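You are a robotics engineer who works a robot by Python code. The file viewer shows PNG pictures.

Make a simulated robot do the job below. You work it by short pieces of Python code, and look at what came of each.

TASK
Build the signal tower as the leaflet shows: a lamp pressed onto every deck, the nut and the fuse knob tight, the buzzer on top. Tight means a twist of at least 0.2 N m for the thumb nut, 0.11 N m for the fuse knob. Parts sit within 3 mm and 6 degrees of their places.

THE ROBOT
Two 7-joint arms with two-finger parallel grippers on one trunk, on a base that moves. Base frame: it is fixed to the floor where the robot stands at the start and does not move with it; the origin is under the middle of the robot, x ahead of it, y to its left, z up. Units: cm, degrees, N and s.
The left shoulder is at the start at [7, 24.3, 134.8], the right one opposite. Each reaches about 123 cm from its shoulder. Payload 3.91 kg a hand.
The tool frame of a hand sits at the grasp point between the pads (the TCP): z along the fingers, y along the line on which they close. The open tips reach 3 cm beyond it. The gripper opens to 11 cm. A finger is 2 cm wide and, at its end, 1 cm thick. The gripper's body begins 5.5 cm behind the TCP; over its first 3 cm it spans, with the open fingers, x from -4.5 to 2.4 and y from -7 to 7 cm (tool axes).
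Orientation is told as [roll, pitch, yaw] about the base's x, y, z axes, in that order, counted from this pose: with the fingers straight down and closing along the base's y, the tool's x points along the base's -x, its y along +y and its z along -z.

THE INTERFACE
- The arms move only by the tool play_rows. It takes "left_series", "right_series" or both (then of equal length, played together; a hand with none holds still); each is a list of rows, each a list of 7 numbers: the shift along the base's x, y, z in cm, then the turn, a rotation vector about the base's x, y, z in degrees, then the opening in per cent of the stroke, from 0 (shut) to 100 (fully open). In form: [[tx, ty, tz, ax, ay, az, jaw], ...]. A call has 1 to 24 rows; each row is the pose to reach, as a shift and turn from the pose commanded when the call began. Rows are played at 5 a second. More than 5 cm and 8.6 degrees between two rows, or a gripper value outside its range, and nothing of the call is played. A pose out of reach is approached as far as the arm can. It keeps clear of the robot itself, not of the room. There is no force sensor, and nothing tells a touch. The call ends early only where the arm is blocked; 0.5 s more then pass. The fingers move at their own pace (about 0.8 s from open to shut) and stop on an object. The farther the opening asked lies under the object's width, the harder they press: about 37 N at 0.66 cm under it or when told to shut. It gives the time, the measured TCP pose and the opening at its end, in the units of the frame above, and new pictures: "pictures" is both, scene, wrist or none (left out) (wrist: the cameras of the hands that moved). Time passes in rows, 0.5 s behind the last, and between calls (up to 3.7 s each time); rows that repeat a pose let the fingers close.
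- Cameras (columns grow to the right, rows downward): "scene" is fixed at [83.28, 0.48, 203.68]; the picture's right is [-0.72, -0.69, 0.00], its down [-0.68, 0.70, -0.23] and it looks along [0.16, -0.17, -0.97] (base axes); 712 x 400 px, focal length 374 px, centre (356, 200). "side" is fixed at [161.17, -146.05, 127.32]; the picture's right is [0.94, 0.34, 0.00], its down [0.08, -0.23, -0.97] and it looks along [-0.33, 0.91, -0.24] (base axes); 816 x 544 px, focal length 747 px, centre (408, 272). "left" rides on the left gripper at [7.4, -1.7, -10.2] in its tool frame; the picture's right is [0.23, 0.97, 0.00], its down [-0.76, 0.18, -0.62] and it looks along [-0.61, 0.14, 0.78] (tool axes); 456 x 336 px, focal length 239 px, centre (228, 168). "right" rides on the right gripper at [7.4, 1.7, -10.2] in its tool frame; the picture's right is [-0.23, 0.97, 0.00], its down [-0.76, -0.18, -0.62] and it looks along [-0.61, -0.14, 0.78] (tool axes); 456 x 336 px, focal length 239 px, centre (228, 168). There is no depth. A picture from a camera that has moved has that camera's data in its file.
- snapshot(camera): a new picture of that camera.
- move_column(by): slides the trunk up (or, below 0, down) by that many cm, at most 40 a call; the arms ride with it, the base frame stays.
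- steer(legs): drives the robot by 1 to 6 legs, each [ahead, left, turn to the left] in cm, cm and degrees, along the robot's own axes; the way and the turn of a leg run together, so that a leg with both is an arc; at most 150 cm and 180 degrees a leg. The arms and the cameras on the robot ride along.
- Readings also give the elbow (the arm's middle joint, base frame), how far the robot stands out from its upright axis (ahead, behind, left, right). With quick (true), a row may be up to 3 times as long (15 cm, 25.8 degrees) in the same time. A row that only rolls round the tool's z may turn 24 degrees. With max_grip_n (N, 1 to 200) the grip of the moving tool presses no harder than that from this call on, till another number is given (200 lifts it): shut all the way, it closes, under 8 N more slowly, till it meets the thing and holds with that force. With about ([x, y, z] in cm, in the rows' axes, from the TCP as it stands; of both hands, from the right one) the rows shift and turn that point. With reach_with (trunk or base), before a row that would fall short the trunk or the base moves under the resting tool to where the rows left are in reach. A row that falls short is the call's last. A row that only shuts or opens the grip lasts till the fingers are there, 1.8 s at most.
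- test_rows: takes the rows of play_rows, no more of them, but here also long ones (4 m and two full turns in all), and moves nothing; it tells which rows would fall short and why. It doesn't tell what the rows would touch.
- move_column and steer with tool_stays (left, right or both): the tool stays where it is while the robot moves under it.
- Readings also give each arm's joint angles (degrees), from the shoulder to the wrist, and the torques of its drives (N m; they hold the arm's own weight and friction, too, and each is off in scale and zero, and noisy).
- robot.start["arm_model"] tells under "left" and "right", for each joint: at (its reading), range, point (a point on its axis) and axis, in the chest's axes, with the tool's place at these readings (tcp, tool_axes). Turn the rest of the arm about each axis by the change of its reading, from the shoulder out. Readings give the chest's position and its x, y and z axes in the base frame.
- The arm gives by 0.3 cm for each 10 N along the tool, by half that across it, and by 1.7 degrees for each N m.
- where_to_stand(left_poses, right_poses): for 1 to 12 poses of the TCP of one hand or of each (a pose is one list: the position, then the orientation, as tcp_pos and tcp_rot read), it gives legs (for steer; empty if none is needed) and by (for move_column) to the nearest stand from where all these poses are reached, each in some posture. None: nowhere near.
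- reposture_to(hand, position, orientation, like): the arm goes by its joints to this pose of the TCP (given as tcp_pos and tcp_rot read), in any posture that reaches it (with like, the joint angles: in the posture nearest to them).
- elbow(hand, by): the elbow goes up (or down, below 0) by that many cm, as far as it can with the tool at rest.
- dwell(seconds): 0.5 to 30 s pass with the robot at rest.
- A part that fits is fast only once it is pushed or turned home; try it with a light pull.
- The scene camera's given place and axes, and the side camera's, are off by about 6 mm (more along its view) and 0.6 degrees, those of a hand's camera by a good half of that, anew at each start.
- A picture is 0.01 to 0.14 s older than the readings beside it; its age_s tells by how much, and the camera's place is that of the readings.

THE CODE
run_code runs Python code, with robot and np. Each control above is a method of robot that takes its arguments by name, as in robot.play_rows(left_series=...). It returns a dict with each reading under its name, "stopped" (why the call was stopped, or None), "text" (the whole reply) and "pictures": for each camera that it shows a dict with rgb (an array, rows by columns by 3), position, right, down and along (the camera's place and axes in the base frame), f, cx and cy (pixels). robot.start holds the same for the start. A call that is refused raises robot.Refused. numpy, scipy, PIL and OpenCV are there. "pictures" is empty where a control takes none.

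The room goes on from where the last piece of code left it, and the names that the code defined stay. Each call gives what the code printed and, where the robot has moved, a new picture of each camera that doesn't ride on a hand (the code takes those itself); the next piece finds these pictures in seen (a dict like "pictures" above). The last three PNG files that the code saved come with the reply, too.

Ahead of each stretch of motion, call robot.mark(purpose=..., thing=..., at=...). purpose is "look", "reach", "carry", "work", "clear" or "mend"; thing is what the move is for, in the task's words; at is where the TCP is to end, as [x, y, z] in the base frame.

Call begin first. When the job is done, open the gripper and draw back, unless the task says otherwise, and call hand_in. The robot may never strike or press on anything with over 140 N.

Request:
begin()

```text
The code runs in /workdir/runs/start0.
time_s: 0.0
left_tcp_pos: [80.53, 37.3, 112.43]
left_tcp_rot: [0.1, 0.1, 0.0]
left_width: 11.03
left_joint angles: [120.9, -23.6, 137.0, 98.7, 62.6, 56.3, 125.1]
left_joint torques: [54.39, 2.57, -19.51, -6.15, -0.27, -0.73, 0.06]
left_elbow: [51.76, 4.89, 158.48]
right_tcp_pos: [77.52, -39.83, 115.24]
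right_tcp_rot: [0.0, 0.1, 0.1]
right_width: 11.01
right_joint angles: [59.4, 54.6, -48.1, 102.8, -104.5, 108.6, -140.7]
right_joint torques: [42.45, 18.4, 16.35, 3.85, 0.39, -0.08, 0.08]
right_elbow: [37.05, -66.55, 120.04]
trunk travel left (down, up): [-79.3, 14.7]
robot x, y, heading: [0.08, -0.07, -0.2]
stands out: [87.2, 27.0, 44.2, 77.0]
chest position: [1.42, -0.41, 134.77]
chest axes: [[0.9999, 0.0, -0.0102], [0.0, 1.0, 0.0034], [0.0102, -0.0034, 0.9999]]
at 0 s; pictures: scene, side
```

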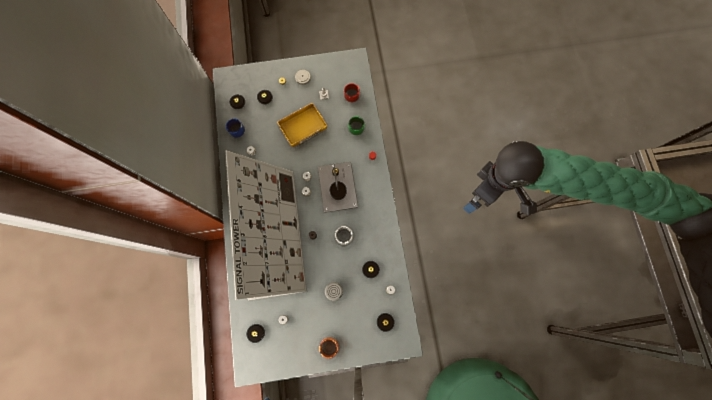

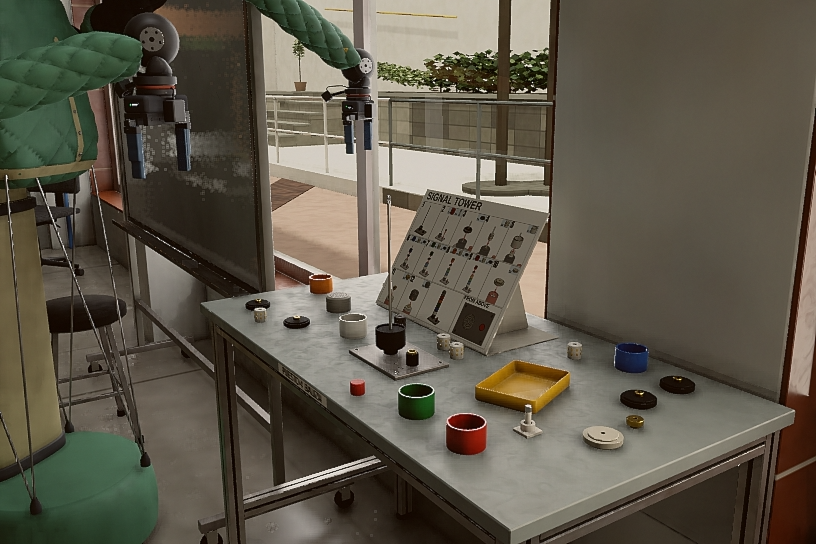

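```python
import numpy as np, cv2
from PIL import Image
print(robot.start.keys())
print(robot.start['text'])
print(robot.start['arm_model'])
P=robot.start['pictures']
for k,v in P.items():
    print(k,{a:b for a,b in v.items() if a!='rgb'}, v['rgb'].shape)
def crop(p,x0,y0,x1,y1,s,name):
    im=Image.fromarray(p['rgb'] if isinstance(p,dict) else p).crop((x0,y0,x1,y1))
    im=im.resize((int((x1-x0)*s),int((y1-y0)*s)),Image.BICUBIC); im.save(name)
crop(P['side'],360,180,570,370,6,'a.png')
crop(P['scene'],200,40,440,400,4,'b.png')
```

```text
dict_keys(['stopped', 'text', 'time_s', 'left_tcp_pos', 'left_tcp_rot', 'left_width', 'left_joint angles', 'left_joint torques', 'left_elbow', 'right_tcp_pos', 'right_tcp_rot', 'right_width', 'right_joint angles', 'right_joint torques', 'right_elbow', 'trunk travel left (down, up)', 'robot x, y, heading', 'stands out', 'chest position', 'chest axes', 'pictures', 'arm_model'])
time_s: 0.0
left_tcp_pos: [80.53, 37.3, 112.43]
left_tcp_rot: [0.1, 0.1, 0.0]
left_width: 11.03
left_joint angles: [120.9, -23.6, 137.0, 98.7, 62.6, 56.3, 125.1]
left_joint torques: [54.39, 2.57, -19.51, -6.15, -0.27, -0.73, 0.06]
left_elbow: [51.76, 4.89, 158.48]
right_tcp_pos: [77.52, -39.83, 115.24]
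right_tcp_rot: [0.0, 0.1, 0.1]
right_width: 11.01
right_joint angles: [59.4, 54.6, -48.1, 102.8, -104.5, 108.6, -140.7]
right_joint torques: [42.45, 18.4, 16.35, 3.85, 0.39, -0.08, 0.08]
right_elbow: [37.05, -66.55, 120.04]
trunk travel left (down, up): [-79.3, 14.7]
robot x, y, heading: [0.08, -0.07, -0.2]
stands out: [87.2, 27.0, 44.2, 77.0]
chest position: [1.42, -0.41, 134.77]
chest axes: [[0.9999, 0.0, -0.0102], [0.0, 1.0, 0.0034], [0.0102, -0.0034, 0.9999]]
{'left': {'at': [120.88, -23.63, 136.96, 98.72, 62.62, 56.26, 125.13], 'range': [[-66.0, 170.0], [-23.0, 147.0], [-147.0, 147.0], [2.0, 144.0], [-164.0, 164.0], [-115.0, 115.0], [-172.0, 172.0]], 'point': [[5.62, 16.05, 0.08], [5.62, 24.71, 0.05], [18.3, 18.24, 7.83], [50.17, 5.44, 24.19], [61.19, 15.14, 16.9], [77.8, 38.12, -1.77], [77.91, 38.09, -7.27]], 'axis': [[0.0, -1.0, 0.0034], [-0.522, 0.0029, 0.853], [-0.7814, 0.3992, -0.4796], [-0.1063, 0.6722, 0.7327], [-0.4892, -0.6769, 0.55], [-0.8176, 0.5755, -0.019], [-0.0193, 0.0056, 0.9998]], 'slides': [False, False, False, False, False, False, False], 'tcp': [78.17, 38.01, -20.77], 'tool_axes': [[-0.9998, 0.0, -0.0193], [0.0001, 1.0, -0.0056], [0.0193, -0.0056, -0.9998]]}, 'right': {'at': [59.35, 54.6, -48.1, 102.79, -104.52, 108.63, -140.74], 'range': [[-66.0, 170.0], [-23.0, 147.0], [-147.0, 147.0], [2.0, 144.0], [-164.0, 164.0], [-115.0, 115.0], [-172.0, 172.0]], 'point': [[5.62, -15.12, 0.19], [5.62, -23.79, 0.22], [13.76, -37.03, -4.45], [35.93, -66.32, -14.31], [50.06, -59.3, -9.86], [74.75, -38.86, 1.32], [74.86, -38.9, -4.18]], 'axis': [[0.0, -1.0, 0.0034], [-0.5009, -0.003, -0.8655], [0.5013, -0.8161, -0.2874], [-0.0984, -0.3837, 0.9182], [0.7273, 0.6021, 0.3295], [-0.6329, 0.7741, -0.0174], [0.0193, -0.0067, -0.9998]], 'slides': [False, False, False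, False, False, False, False], 'tcp': [75.12, -38.99, -17.68], 'tool_axes': [[-0.9998, -0.0003, -0.0193], [-0.0002, 1.0, -0.0067], [0.0193, -0.0067, -0.9998]]}}
scene {'position': array([ 83.28,   0.48, 203.68]), 'right': array([-0.7195, -0.6945,  0.    ]), 'down': array([-0.6751,  0.6994, -0.2346]), 'along': array([ 0.163 , -0.1688, -0.9721]), 'f': 373.6, 'cx': 356.0, 'cy': 200.0, 'age_s': 0.08} (400, 712, 3)
right {'position': array([ 70.15, -37.97, 125.36]), 'right': array([2.262e-01, 9.741e-01, 8.000e-04]), 'down': array([ 0.7628, -0.1777,  0.6216]), 'along': array([ 0.6057, -0.14  , -0.7833]), 'f': 239.2, 'cx': 228.0, 'cy': 168.0, 'age_s': 0.094} (336, 456, 3)
left {'position': array([ 72.94,  35.49, 122.72]), 'right': array([-0.2285,  0.9736,  0.0021]), 'down': array([0.7622, 0.1776, 0.6224]), 'along': array([ 0.6056,  0.1437, -0.7827]), 'f': 239.2, 'cx': 228.0, 'cy': 168.0, 'age_s': 0.071} (336, 456, 3)
side {'position': array([ 161.17, -146.05,  127.32]), 'right': array([0.9401, 0.341 , 0.    ]), 'down': array([ 0.083 , -0.2288, -0.9699]), 'along': array([-0.3307,  0.9118, -0.2433]), 'f': 747.3, 'cx': 408.0, 'cy': 272.0, 'age_s': 0.079} (544, 816, 3)
at 0 s; pictures: a.png, b.png
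```

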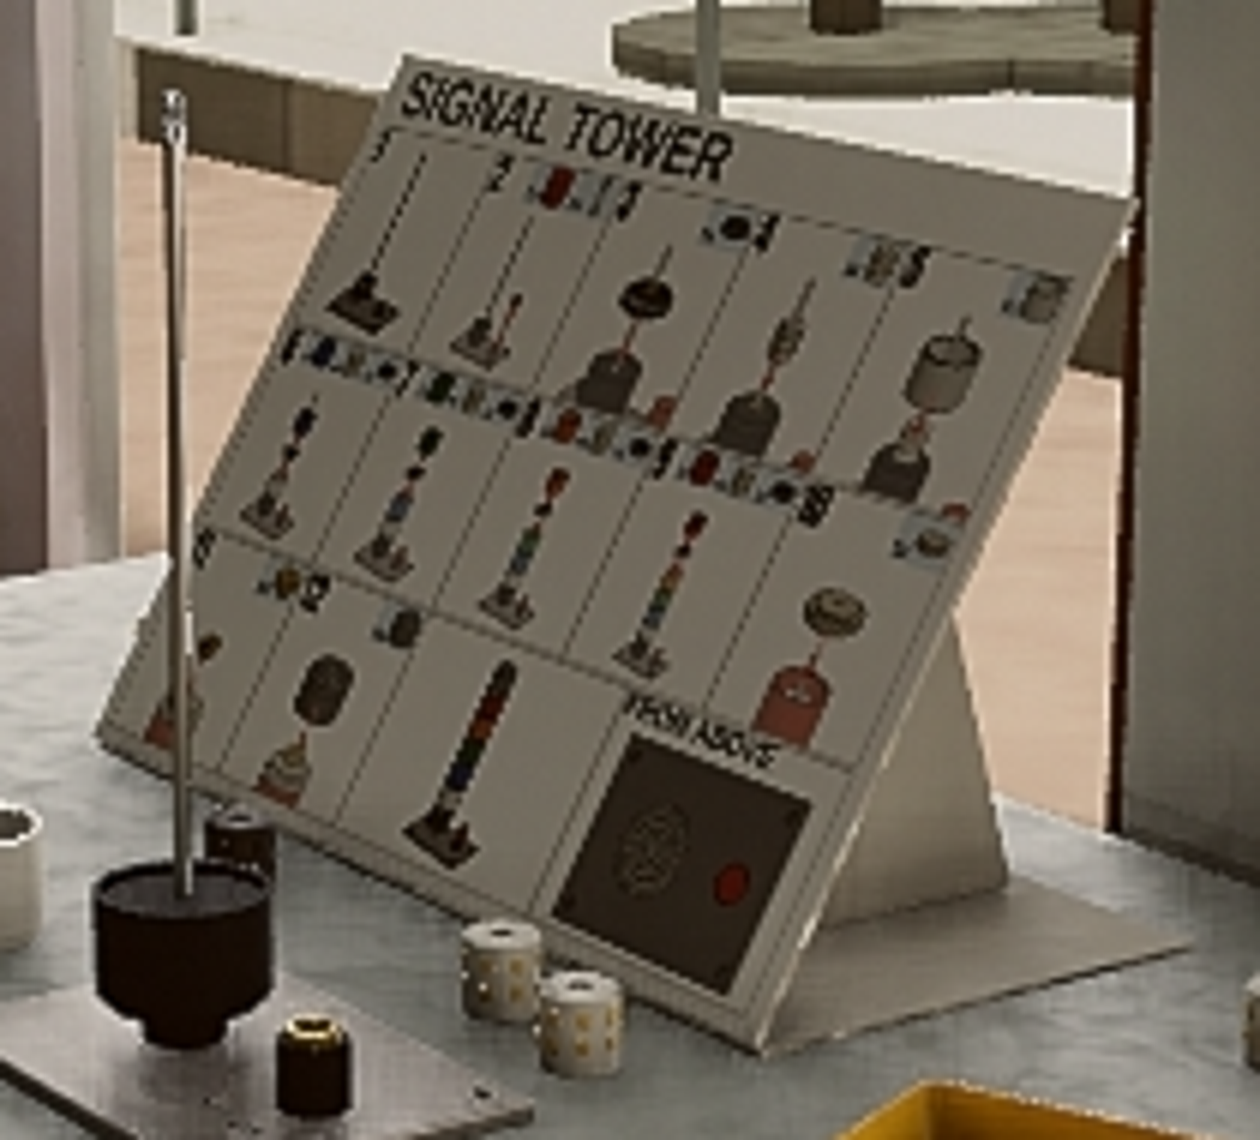

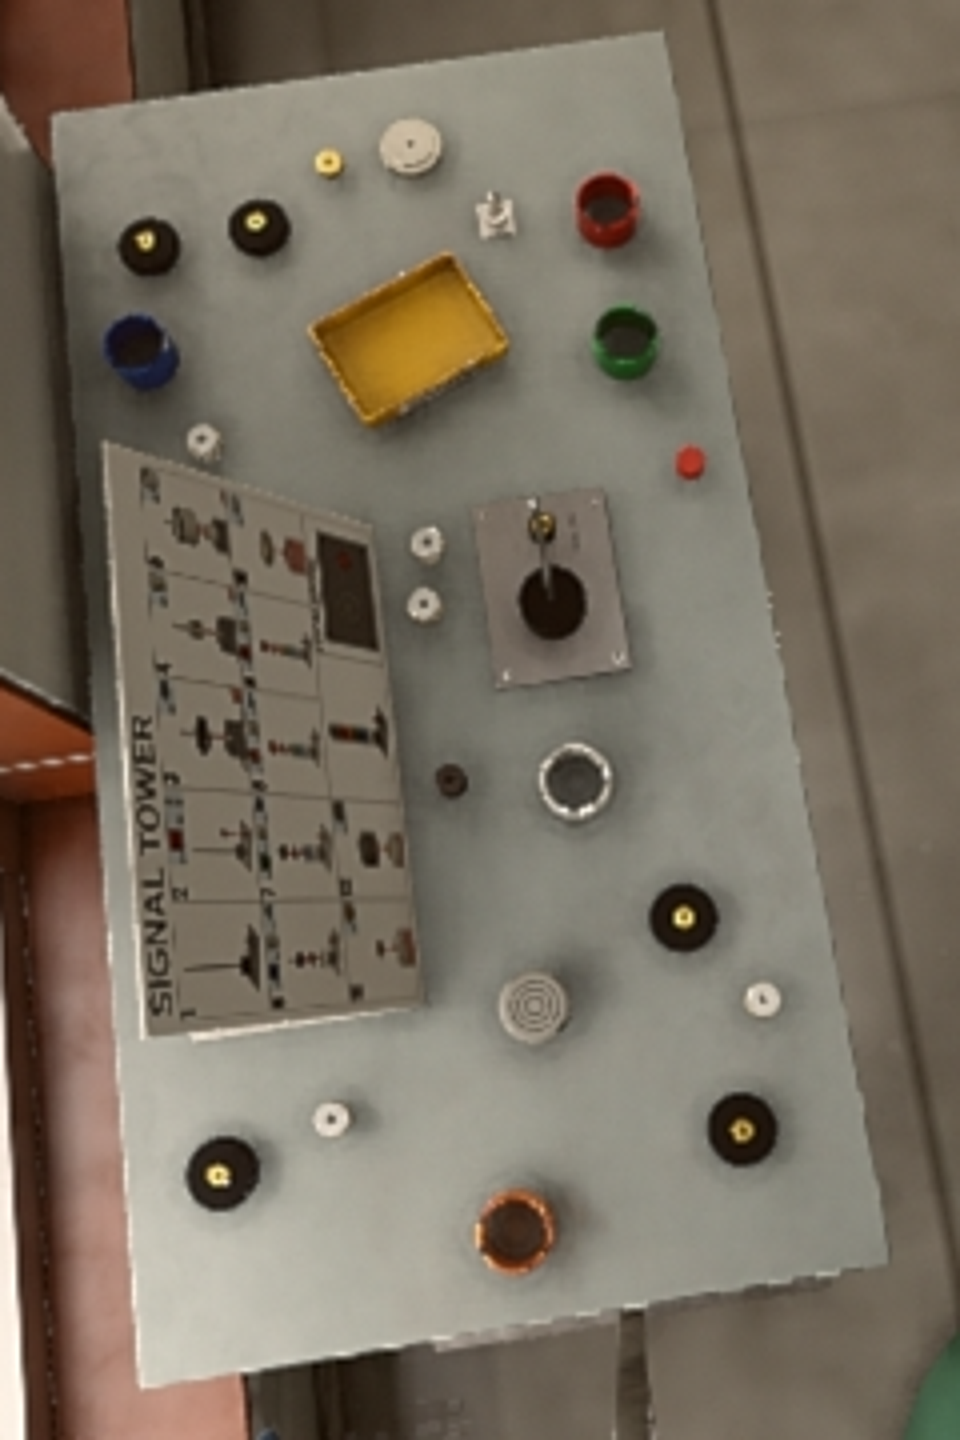

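```python
crop(P['left'],0,0,456,336,2.5,'a.png')
crop(P['right'],0,0,456,336,2.5,'b.png')
crop(P['side'],230,250,720,480,3,'c.png')
```

```text
at 0 s; pictures: a.png, b.png, c.png
```

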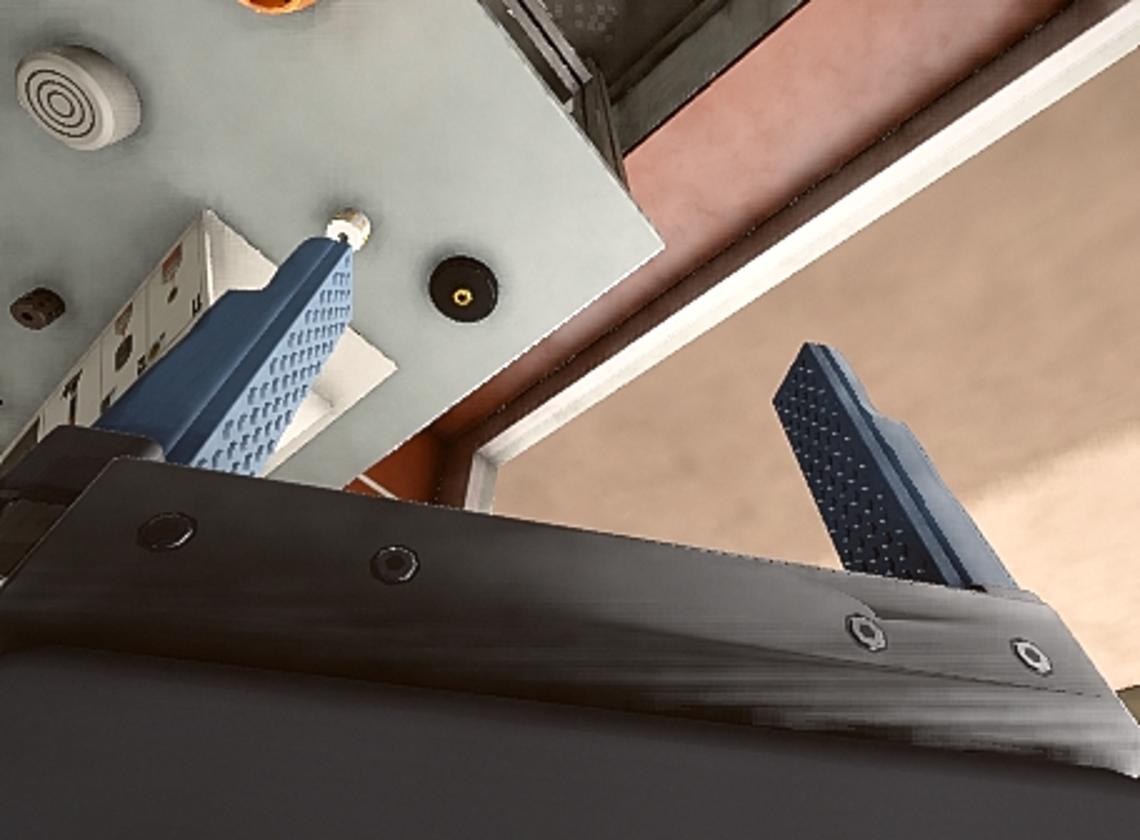

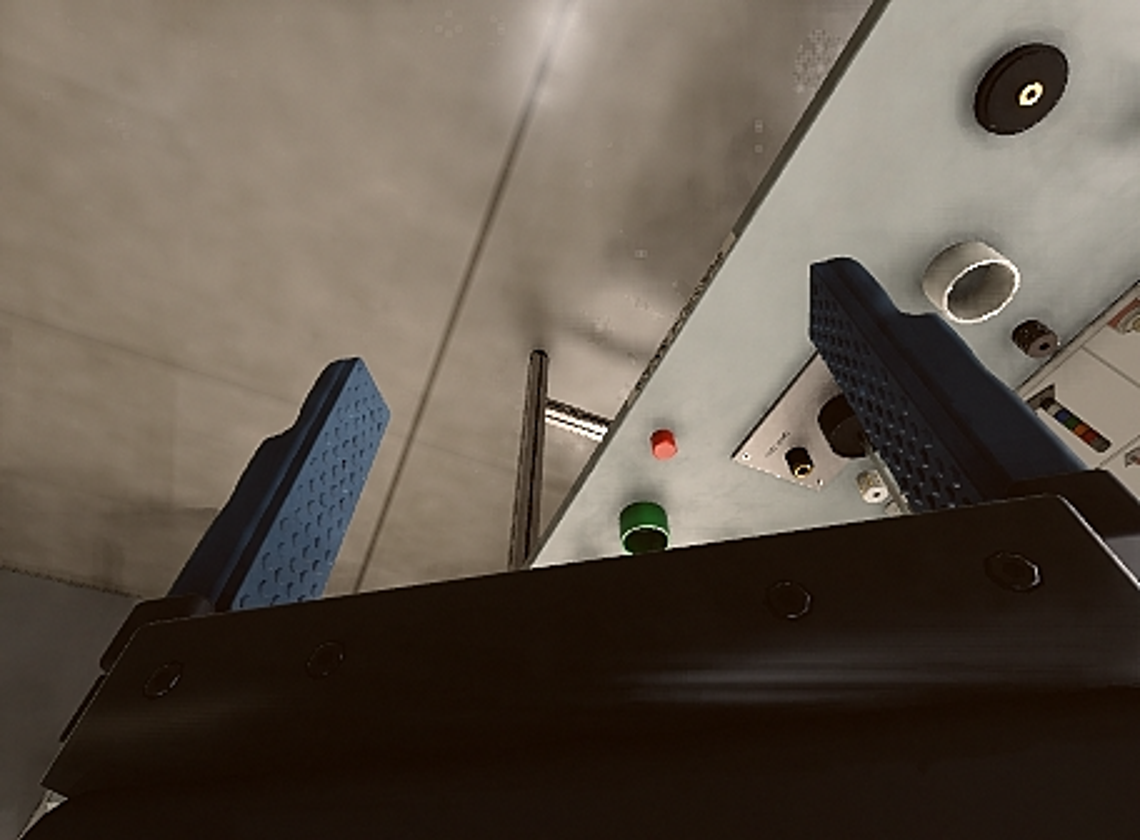

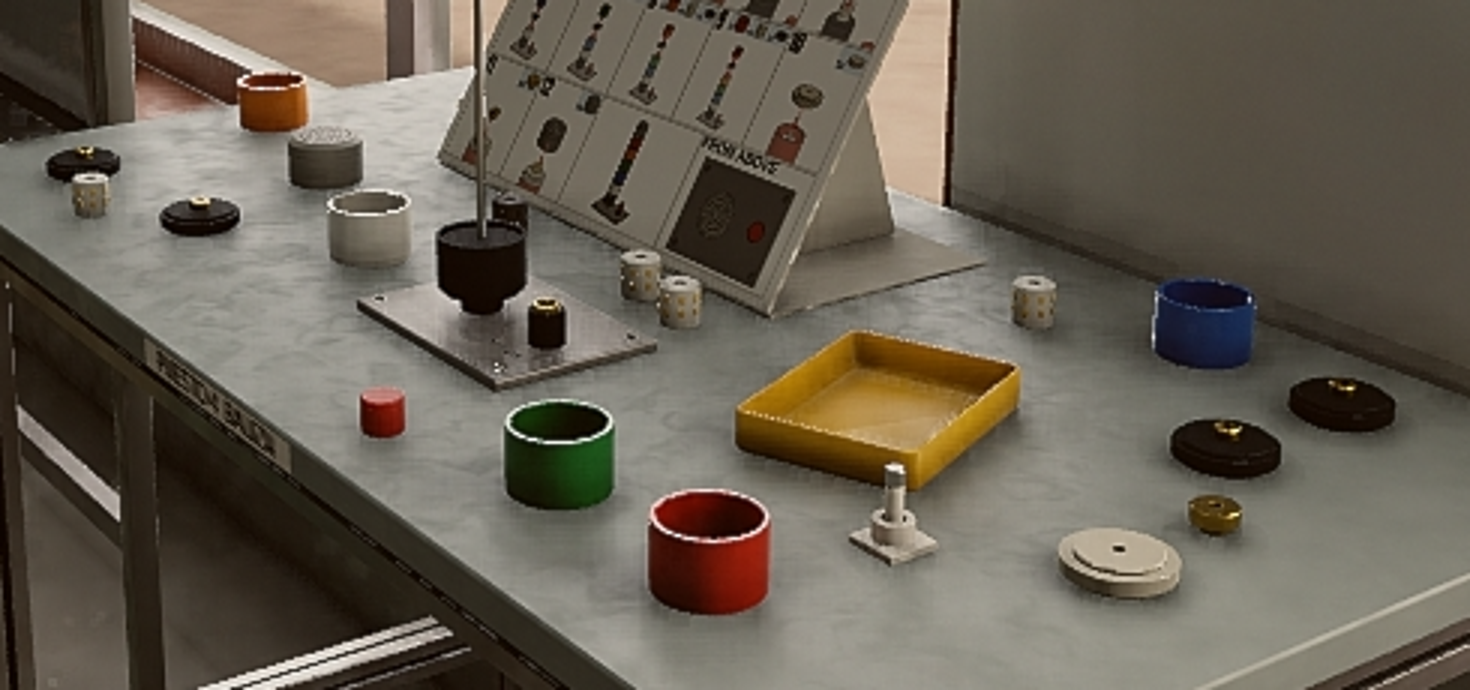

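```python
import time
def avg(cam,n=8):
    ims=[];p=None
    for i in range(n):
        r=robot.snapshot(camera=cam); p=r['pictures'][cam]; ims.append(p['rgb'].astype(np.float32))
    q=dict(p); q['rgb']=np.clip(np.mean(ims,0)+.5,0,255).astype(np.uint8); q['std']=np.std(ims,0).mean(); q['t']=r.get('time_s')
    return q
S0=avg('scene',6); D0=avg('side',6)
print(S0['std'],D0['std'],S0['t'],D0['t'])
def ray(p,u,v):
    d=p['along']+p['right']*(u-p['cx'])/p['f']+p['down']*(v-p['cy'])/p['f']
    return np.array(p['position'],float),d/np.linalg.norm(d)
def proj(p,X):
    d=np.array(X,float)-p['position']; z=d@p['along']
    return np.stack([p['cx']+p['f']*(d@p['right'])/z,p['cy']+p['f']*(d@p['down'])/z],-1)
def onz(p,u,v,z):
    o,d=ray(p,u,v); return o+d*(z-o[2])/d[2]
def tri(*obs):
    A=np.zeros((3,3));b=np.zeros(3);R=[]
    for p,u,v in obs:
        o,d=ray(p,u,v);M=np.eye(3)-np.outer(d,d);A+=M;b+=M@o;R.append((o,M))
    X=np.linalg.solve(A,b); return X,[float(np.linalg.norm(M@(X-o))) for o,M in R]
def rect(p,quad,W,H,name,gain=1.6):
    M=cv2.getPerspectiveTransform(np.float32(quad),np.float32([[0,0],[W,0],[W,H],[0,H]]))
    im=cv2.warpPerspective(p['rgb'],M,(W,H),flags=cv2.INTER_CUBIC)
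    Image.fromarray(np.clip(im*gain,0,255).astype(np.uint8)).save(name)
rect(D0,[[427,188.7],[549.5,213],[486.5,355.5],[375.5,303]],1500,1100,'a.png',1.8)
rect(S0,[[235.5,299],[225.5,150],[293,171],[305.5,291]],1500,1100,'b.png',1.5)
for n,a,b in [('corner TL',(235.5,299),(427,188.7)),('TR',(225.5,150),(549.5,213)),('BR',(293,171),(486.5,355.5)),('BL',(305.5,291),(375.5,303)),('rodtop',(333,165.5),(388.5,195)),('red knob',(372.3,155),(357.3,382))]:
    print(n,tri((S0,*a),(D0,*b)))
```

```text
0.6628613 0.6606406 None None
corner TL (array([104.3524804 ,  23.90408785, 103.02104338]), [0.035304197666560705, 0.035304197666575096])
TR (array([137.72054717,  -1.57032567, 102.92434433]), [0.3486783639552255, 0.3486783639552229])
BR (array([128.66216784, -13.49439857,  76.5576277 ]), [0.5057022125470221, 0.5057022125470524])
BL (array([95.27184686, 12.33453691, 76.67210862]), [0.18389152500057307, 0.18389152500051928])
rodtop (array([110.84454826, -18.69746745, 107.54079288]), [0.3031288195127214, 0.30312881951271015])
red knob (array([112.00414117, -37.07955435,  78.005399  ]), [0.4078160283081422, 0.4078160283081525])
at 0 s; pictures: a.png, b.png
```

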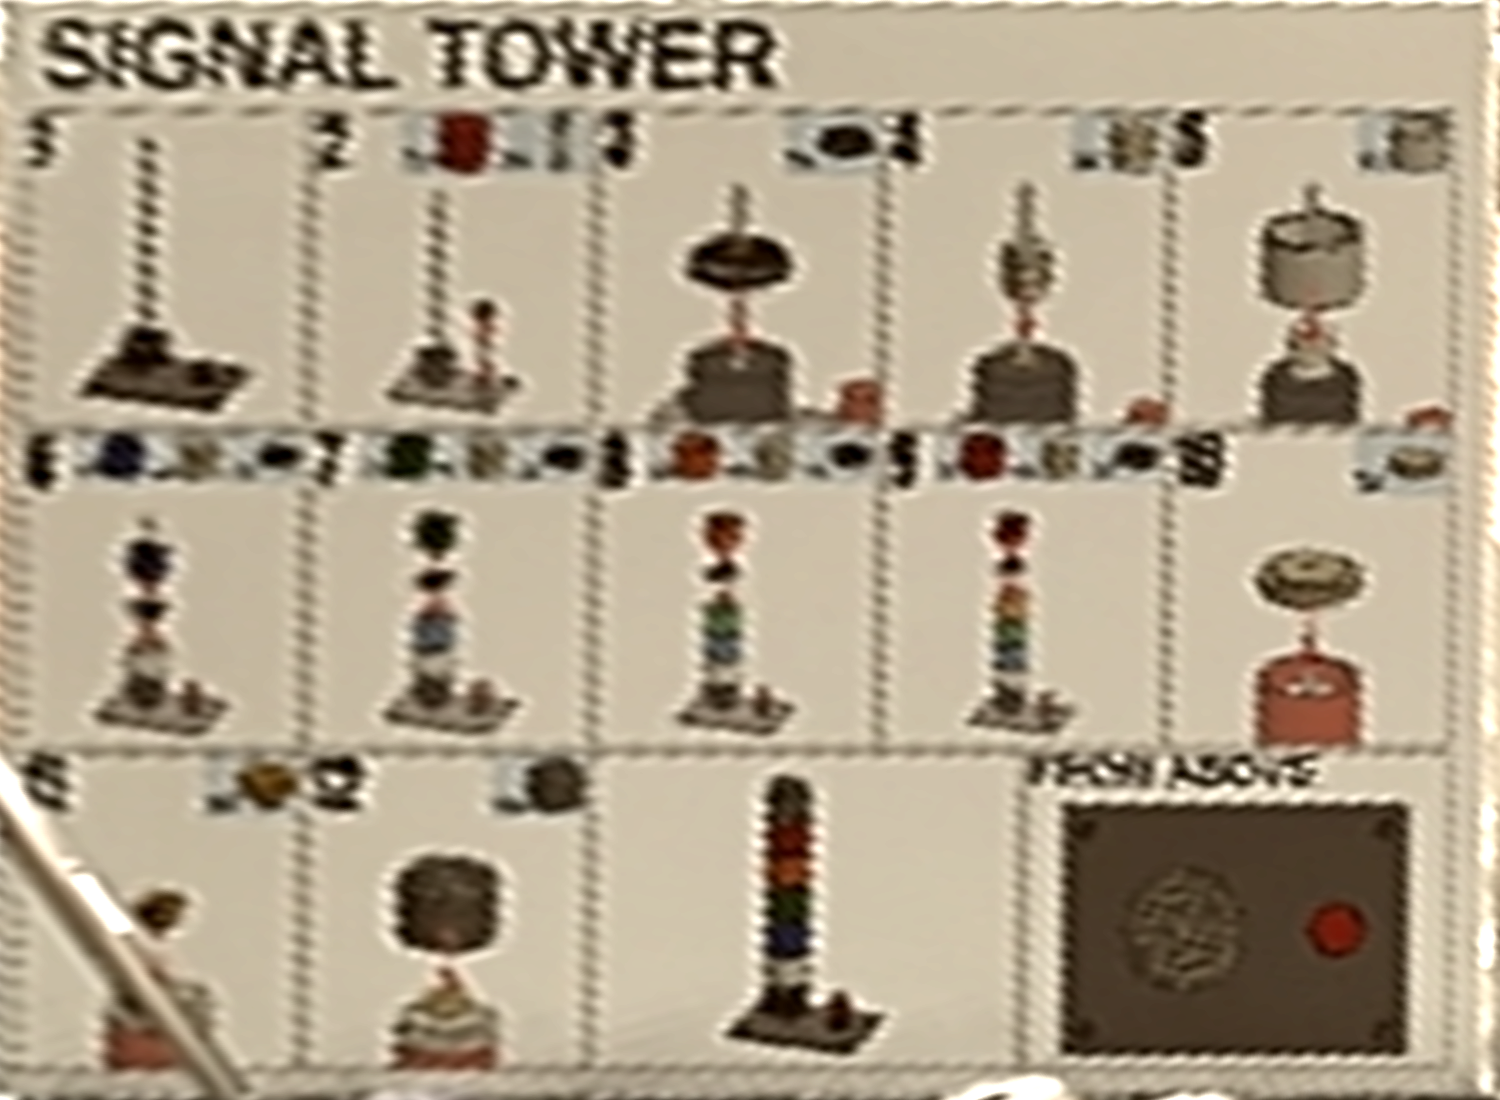

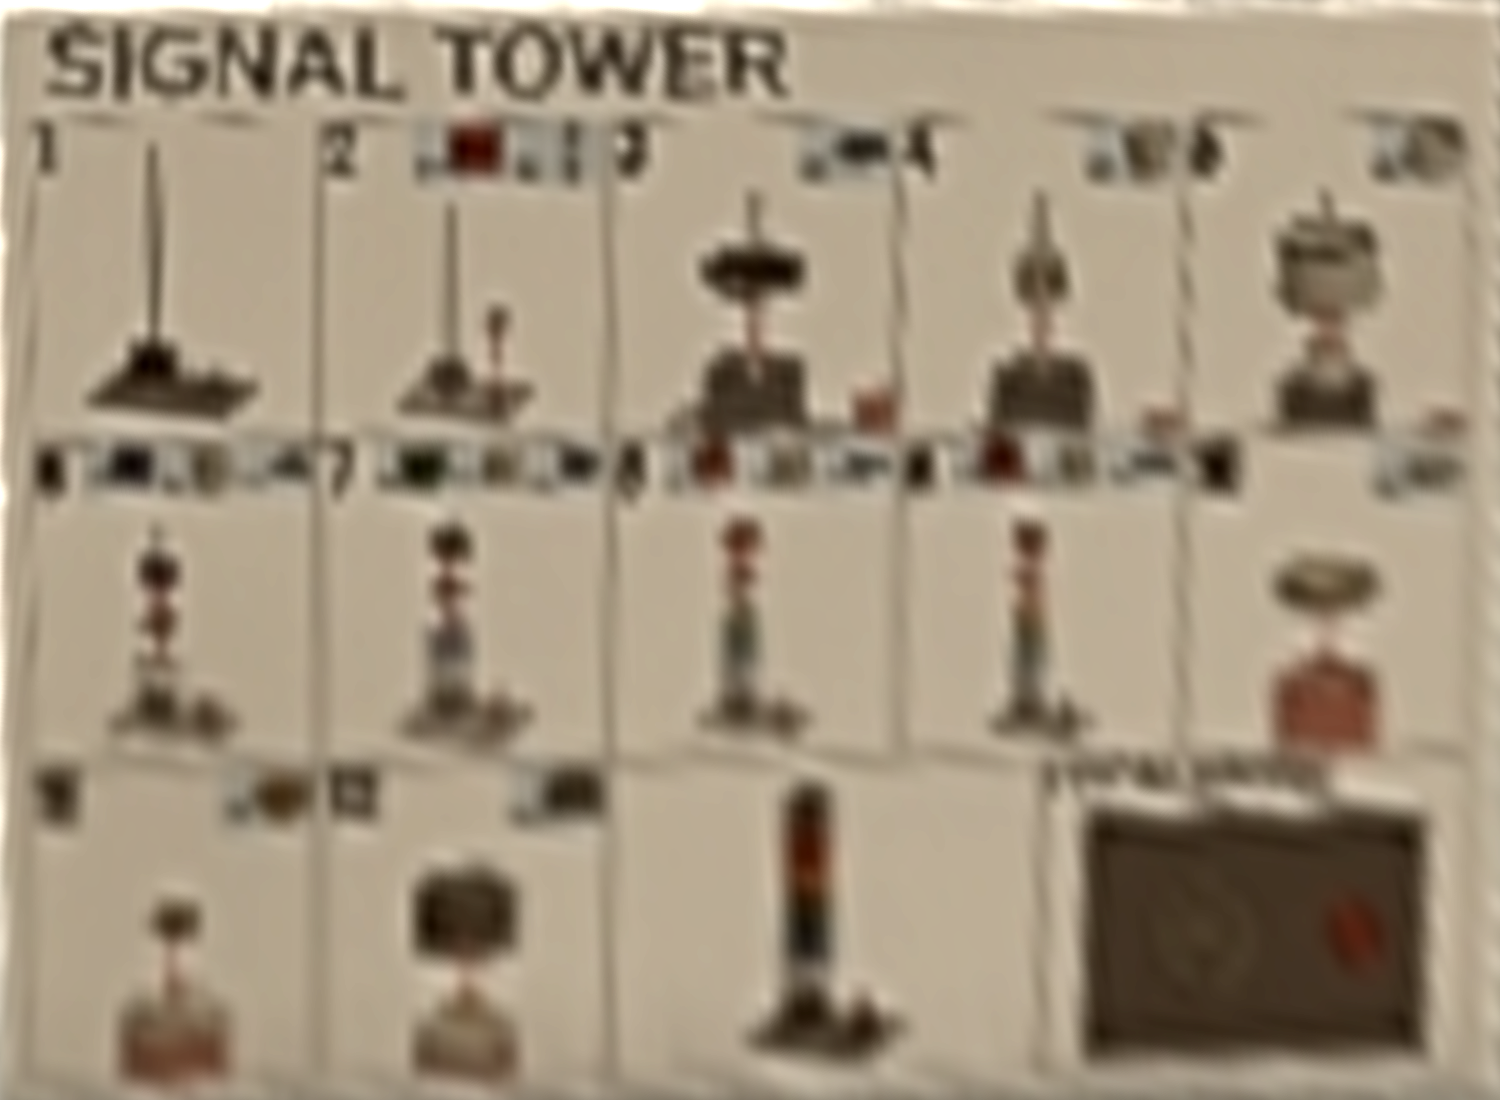

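```python
from PIL import ImageDraw
def cropg(p,x0,y0,x1,y1,s,name=None,gain=1.0,step=10,gamma=1.0,marks=None):
    a=(p['rgb'] if isinstance(p,dict) else p).astype(np.float32)
    a=np.clip(255*(a/255)**gamma*gain,0,255).astype(np.uint8)
    im=Image.fromarray(a).crop((x0,y0,x1,y1)).resize((int((x1-x0)*s),int((y1-y0)*s)),Image.BICUBIC)
    d=ImageDraw.Draw(im)
    if step:
        for x in range((x0//step+1)*step,x1,step):
            d.line([((x-x0)*s,0),((x-x0)*s,8)],fill=(0,255,255)); d.text(((x-x0)*s+2,8),str(x),fill=(0,255,255))
        for y in range((y0//step+1)*step,y1,step):
            d.line([(0,(y-y0)*s),(8,(y-y0)*s)],fill=(0,255,255)); d.text((10,(y-y0)*s-5),str(y),fill=(0,255,255))
    if marks is not None:
        for m in marks:
            m=np.atleast_2d(m)
            for (u,v) in m:
                X=(u-x0)*s;Y=(v-y0)*s
                r=1 if len(m)>1 else 2
                d.ellipse([X-r,Y-r,X+r,Y+r],fill=(255,0,255))
    if name: im.save(name)
    return im
cropg(D0,335,300,475,400,10,'a.png',gamma=0.7)
cropg(D0,500,360,700,460,7,'b.png',gamma=0.7)
cropg(D0,100,10,400,190,5,'c.png',gamma=0.6,step=20)
```

```text
at 0 s; pictures: a.png, b.png, c.png
```

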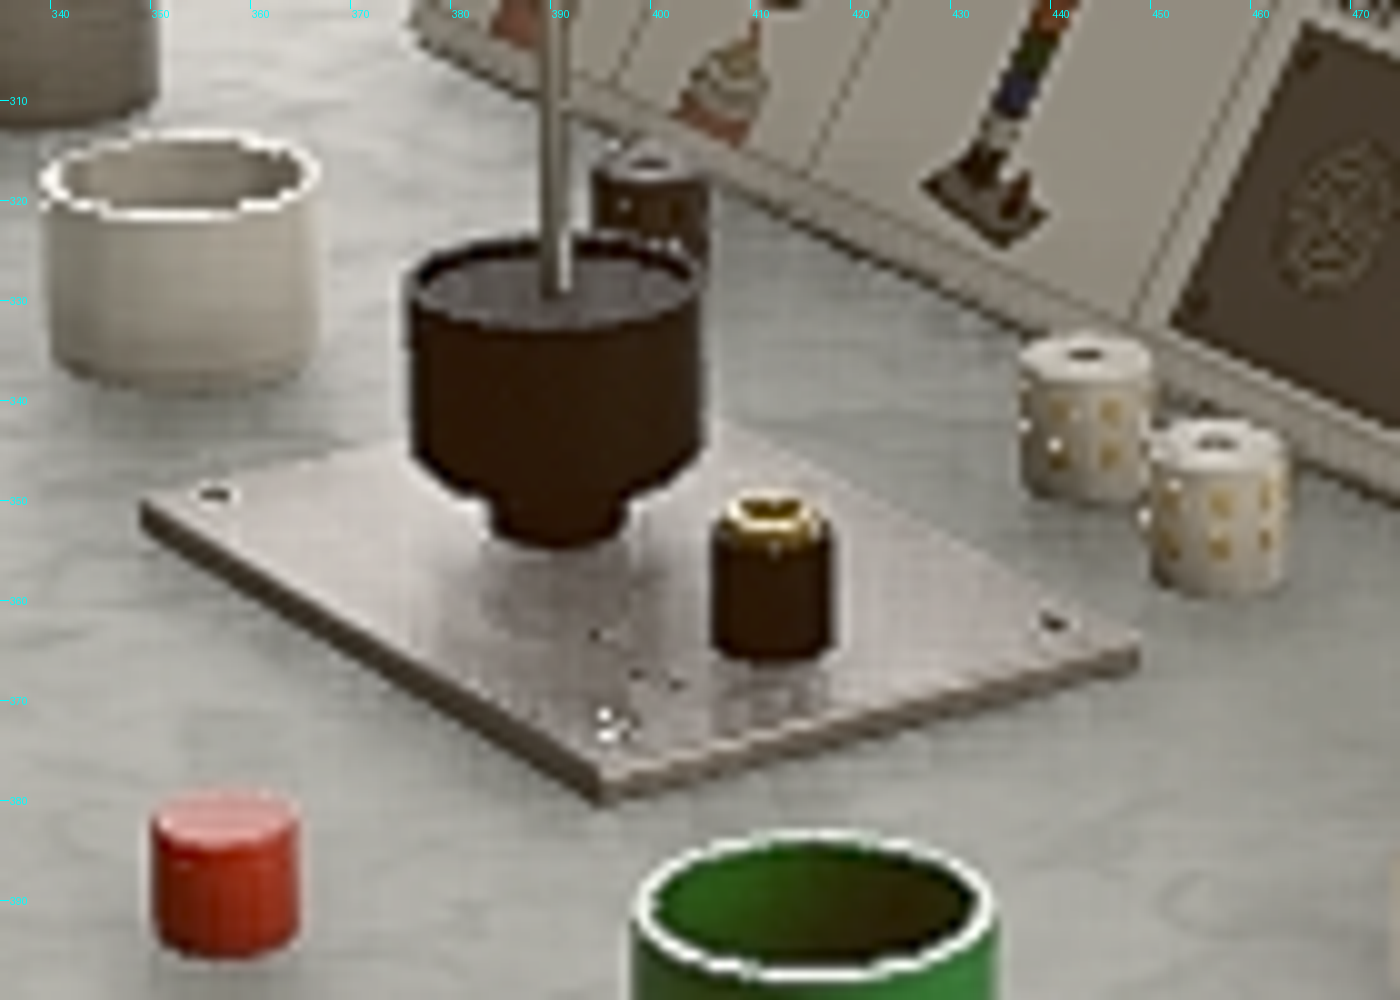

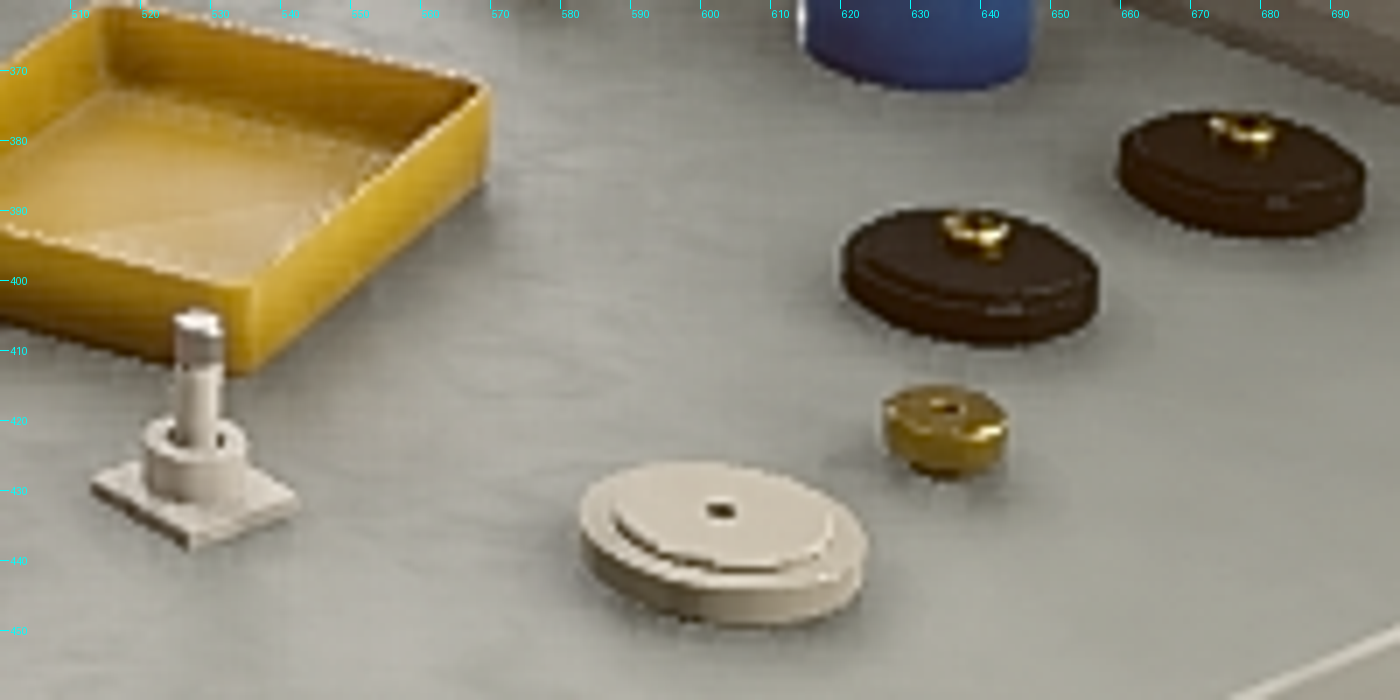

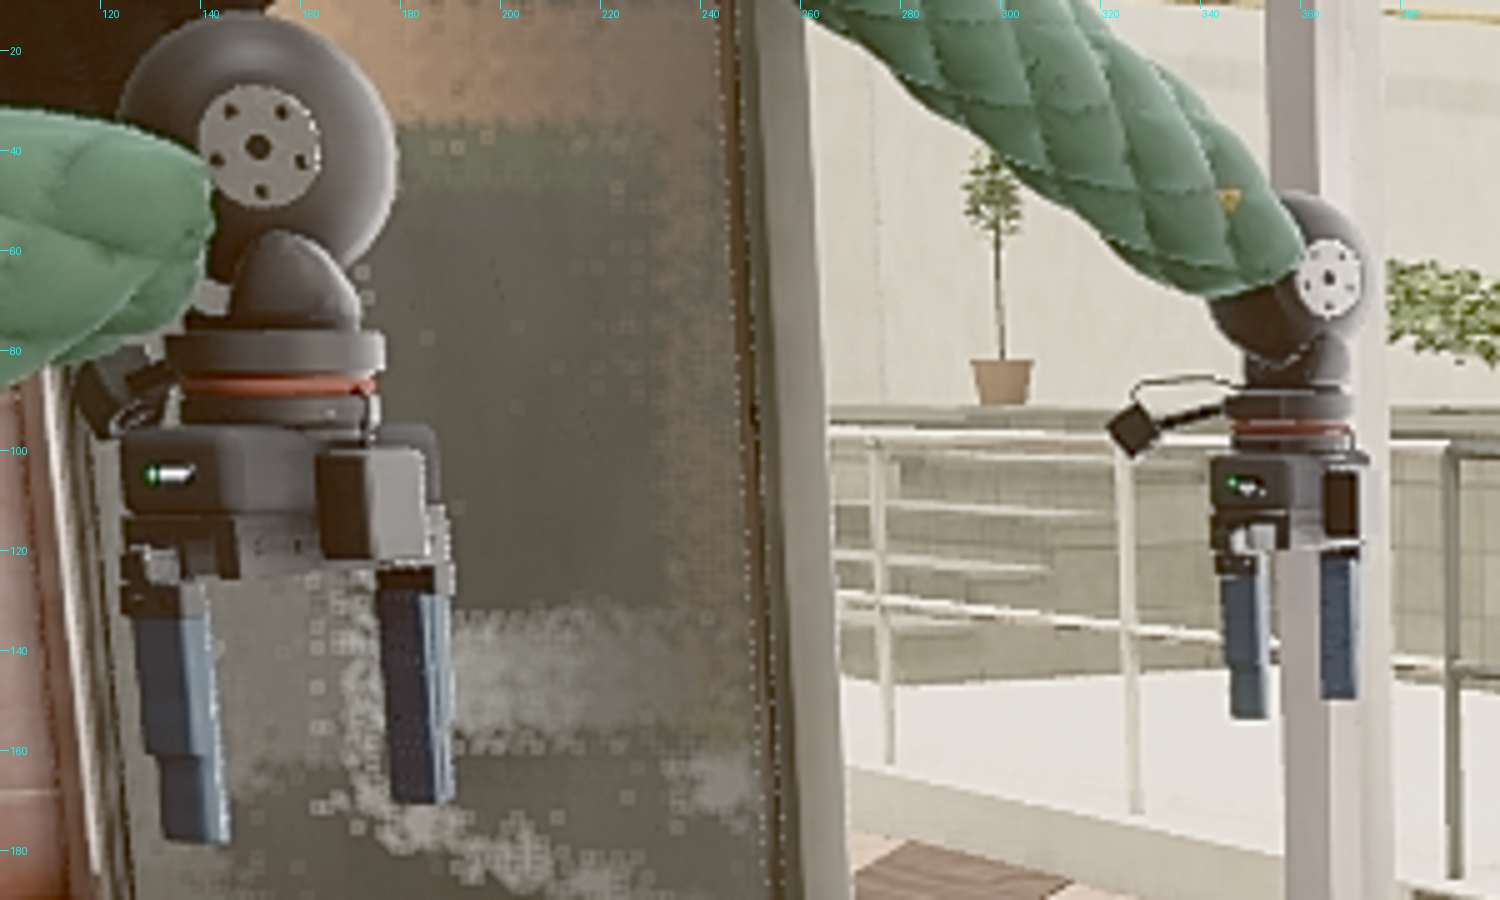

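```python
cropg(S0,210,55,390,175,8,'a.png',gamma=0.8)
cropg(S0,290,150,410,260,11,'b.png',gamma=0.8)
cropg(S0,230,250,425,390,7,'c.png',gamma=0.8)
```

```text
at 0 s; pictures: a.png, b.png, c.png
```

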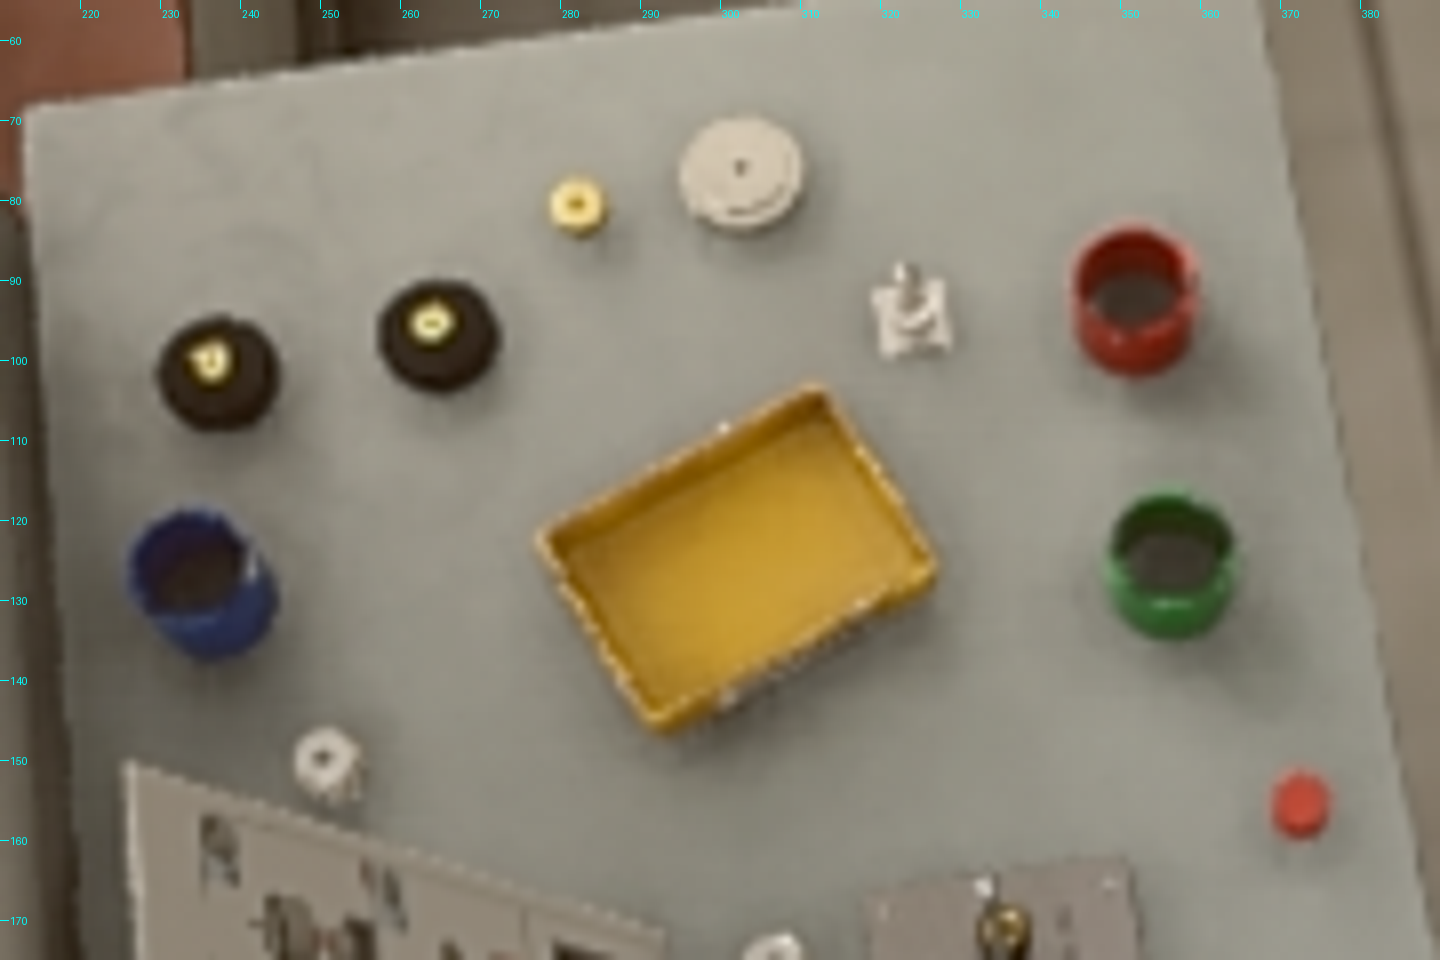

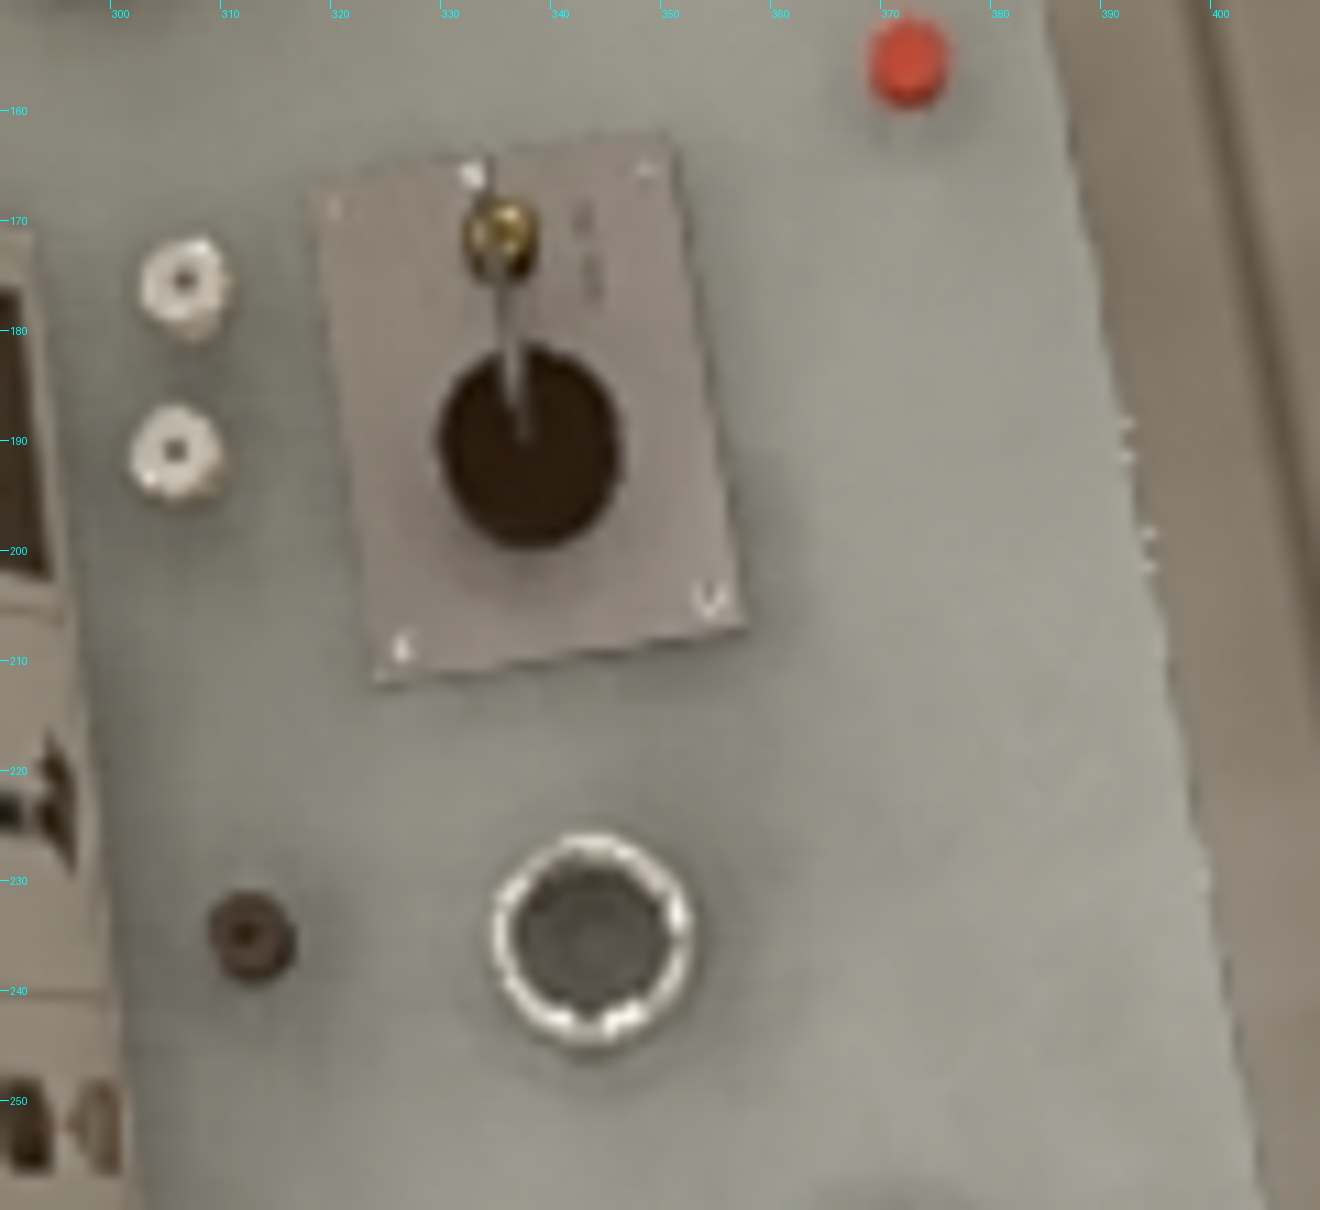

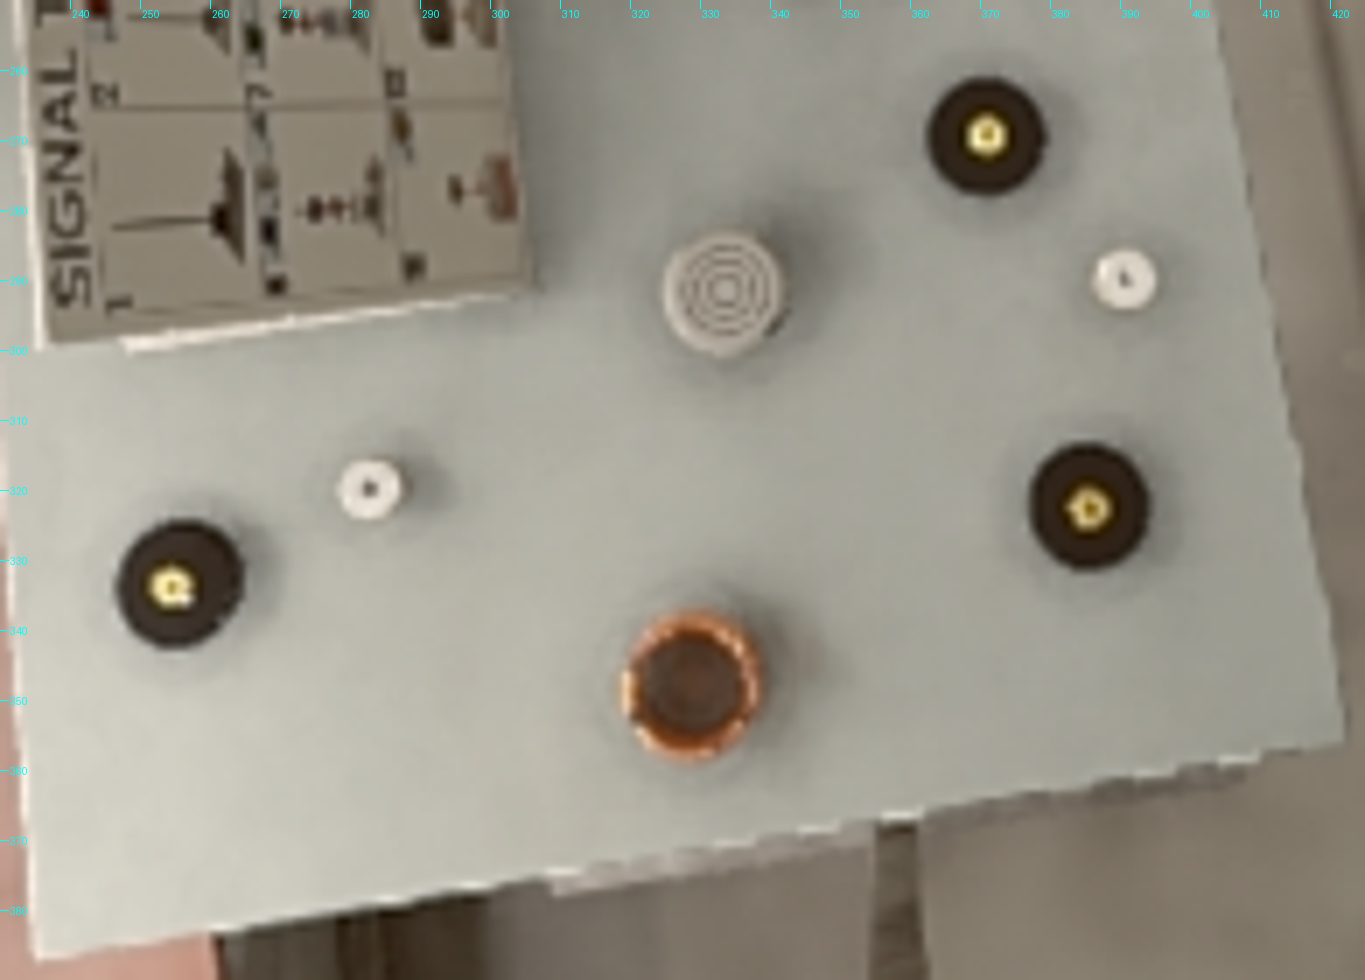

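```python
cropg(D0,195,260,375,345,8,'a.png',gamma=0.7)
cropg(D0,390,330,660,465,5.5,'b.png',gamma=0.7)
cropg(D0,370,185,410,225,20,'c.png',gamma=0.9,step=5)
```

```text
at 0 s; pictures: a.png, b.png, c.png
```

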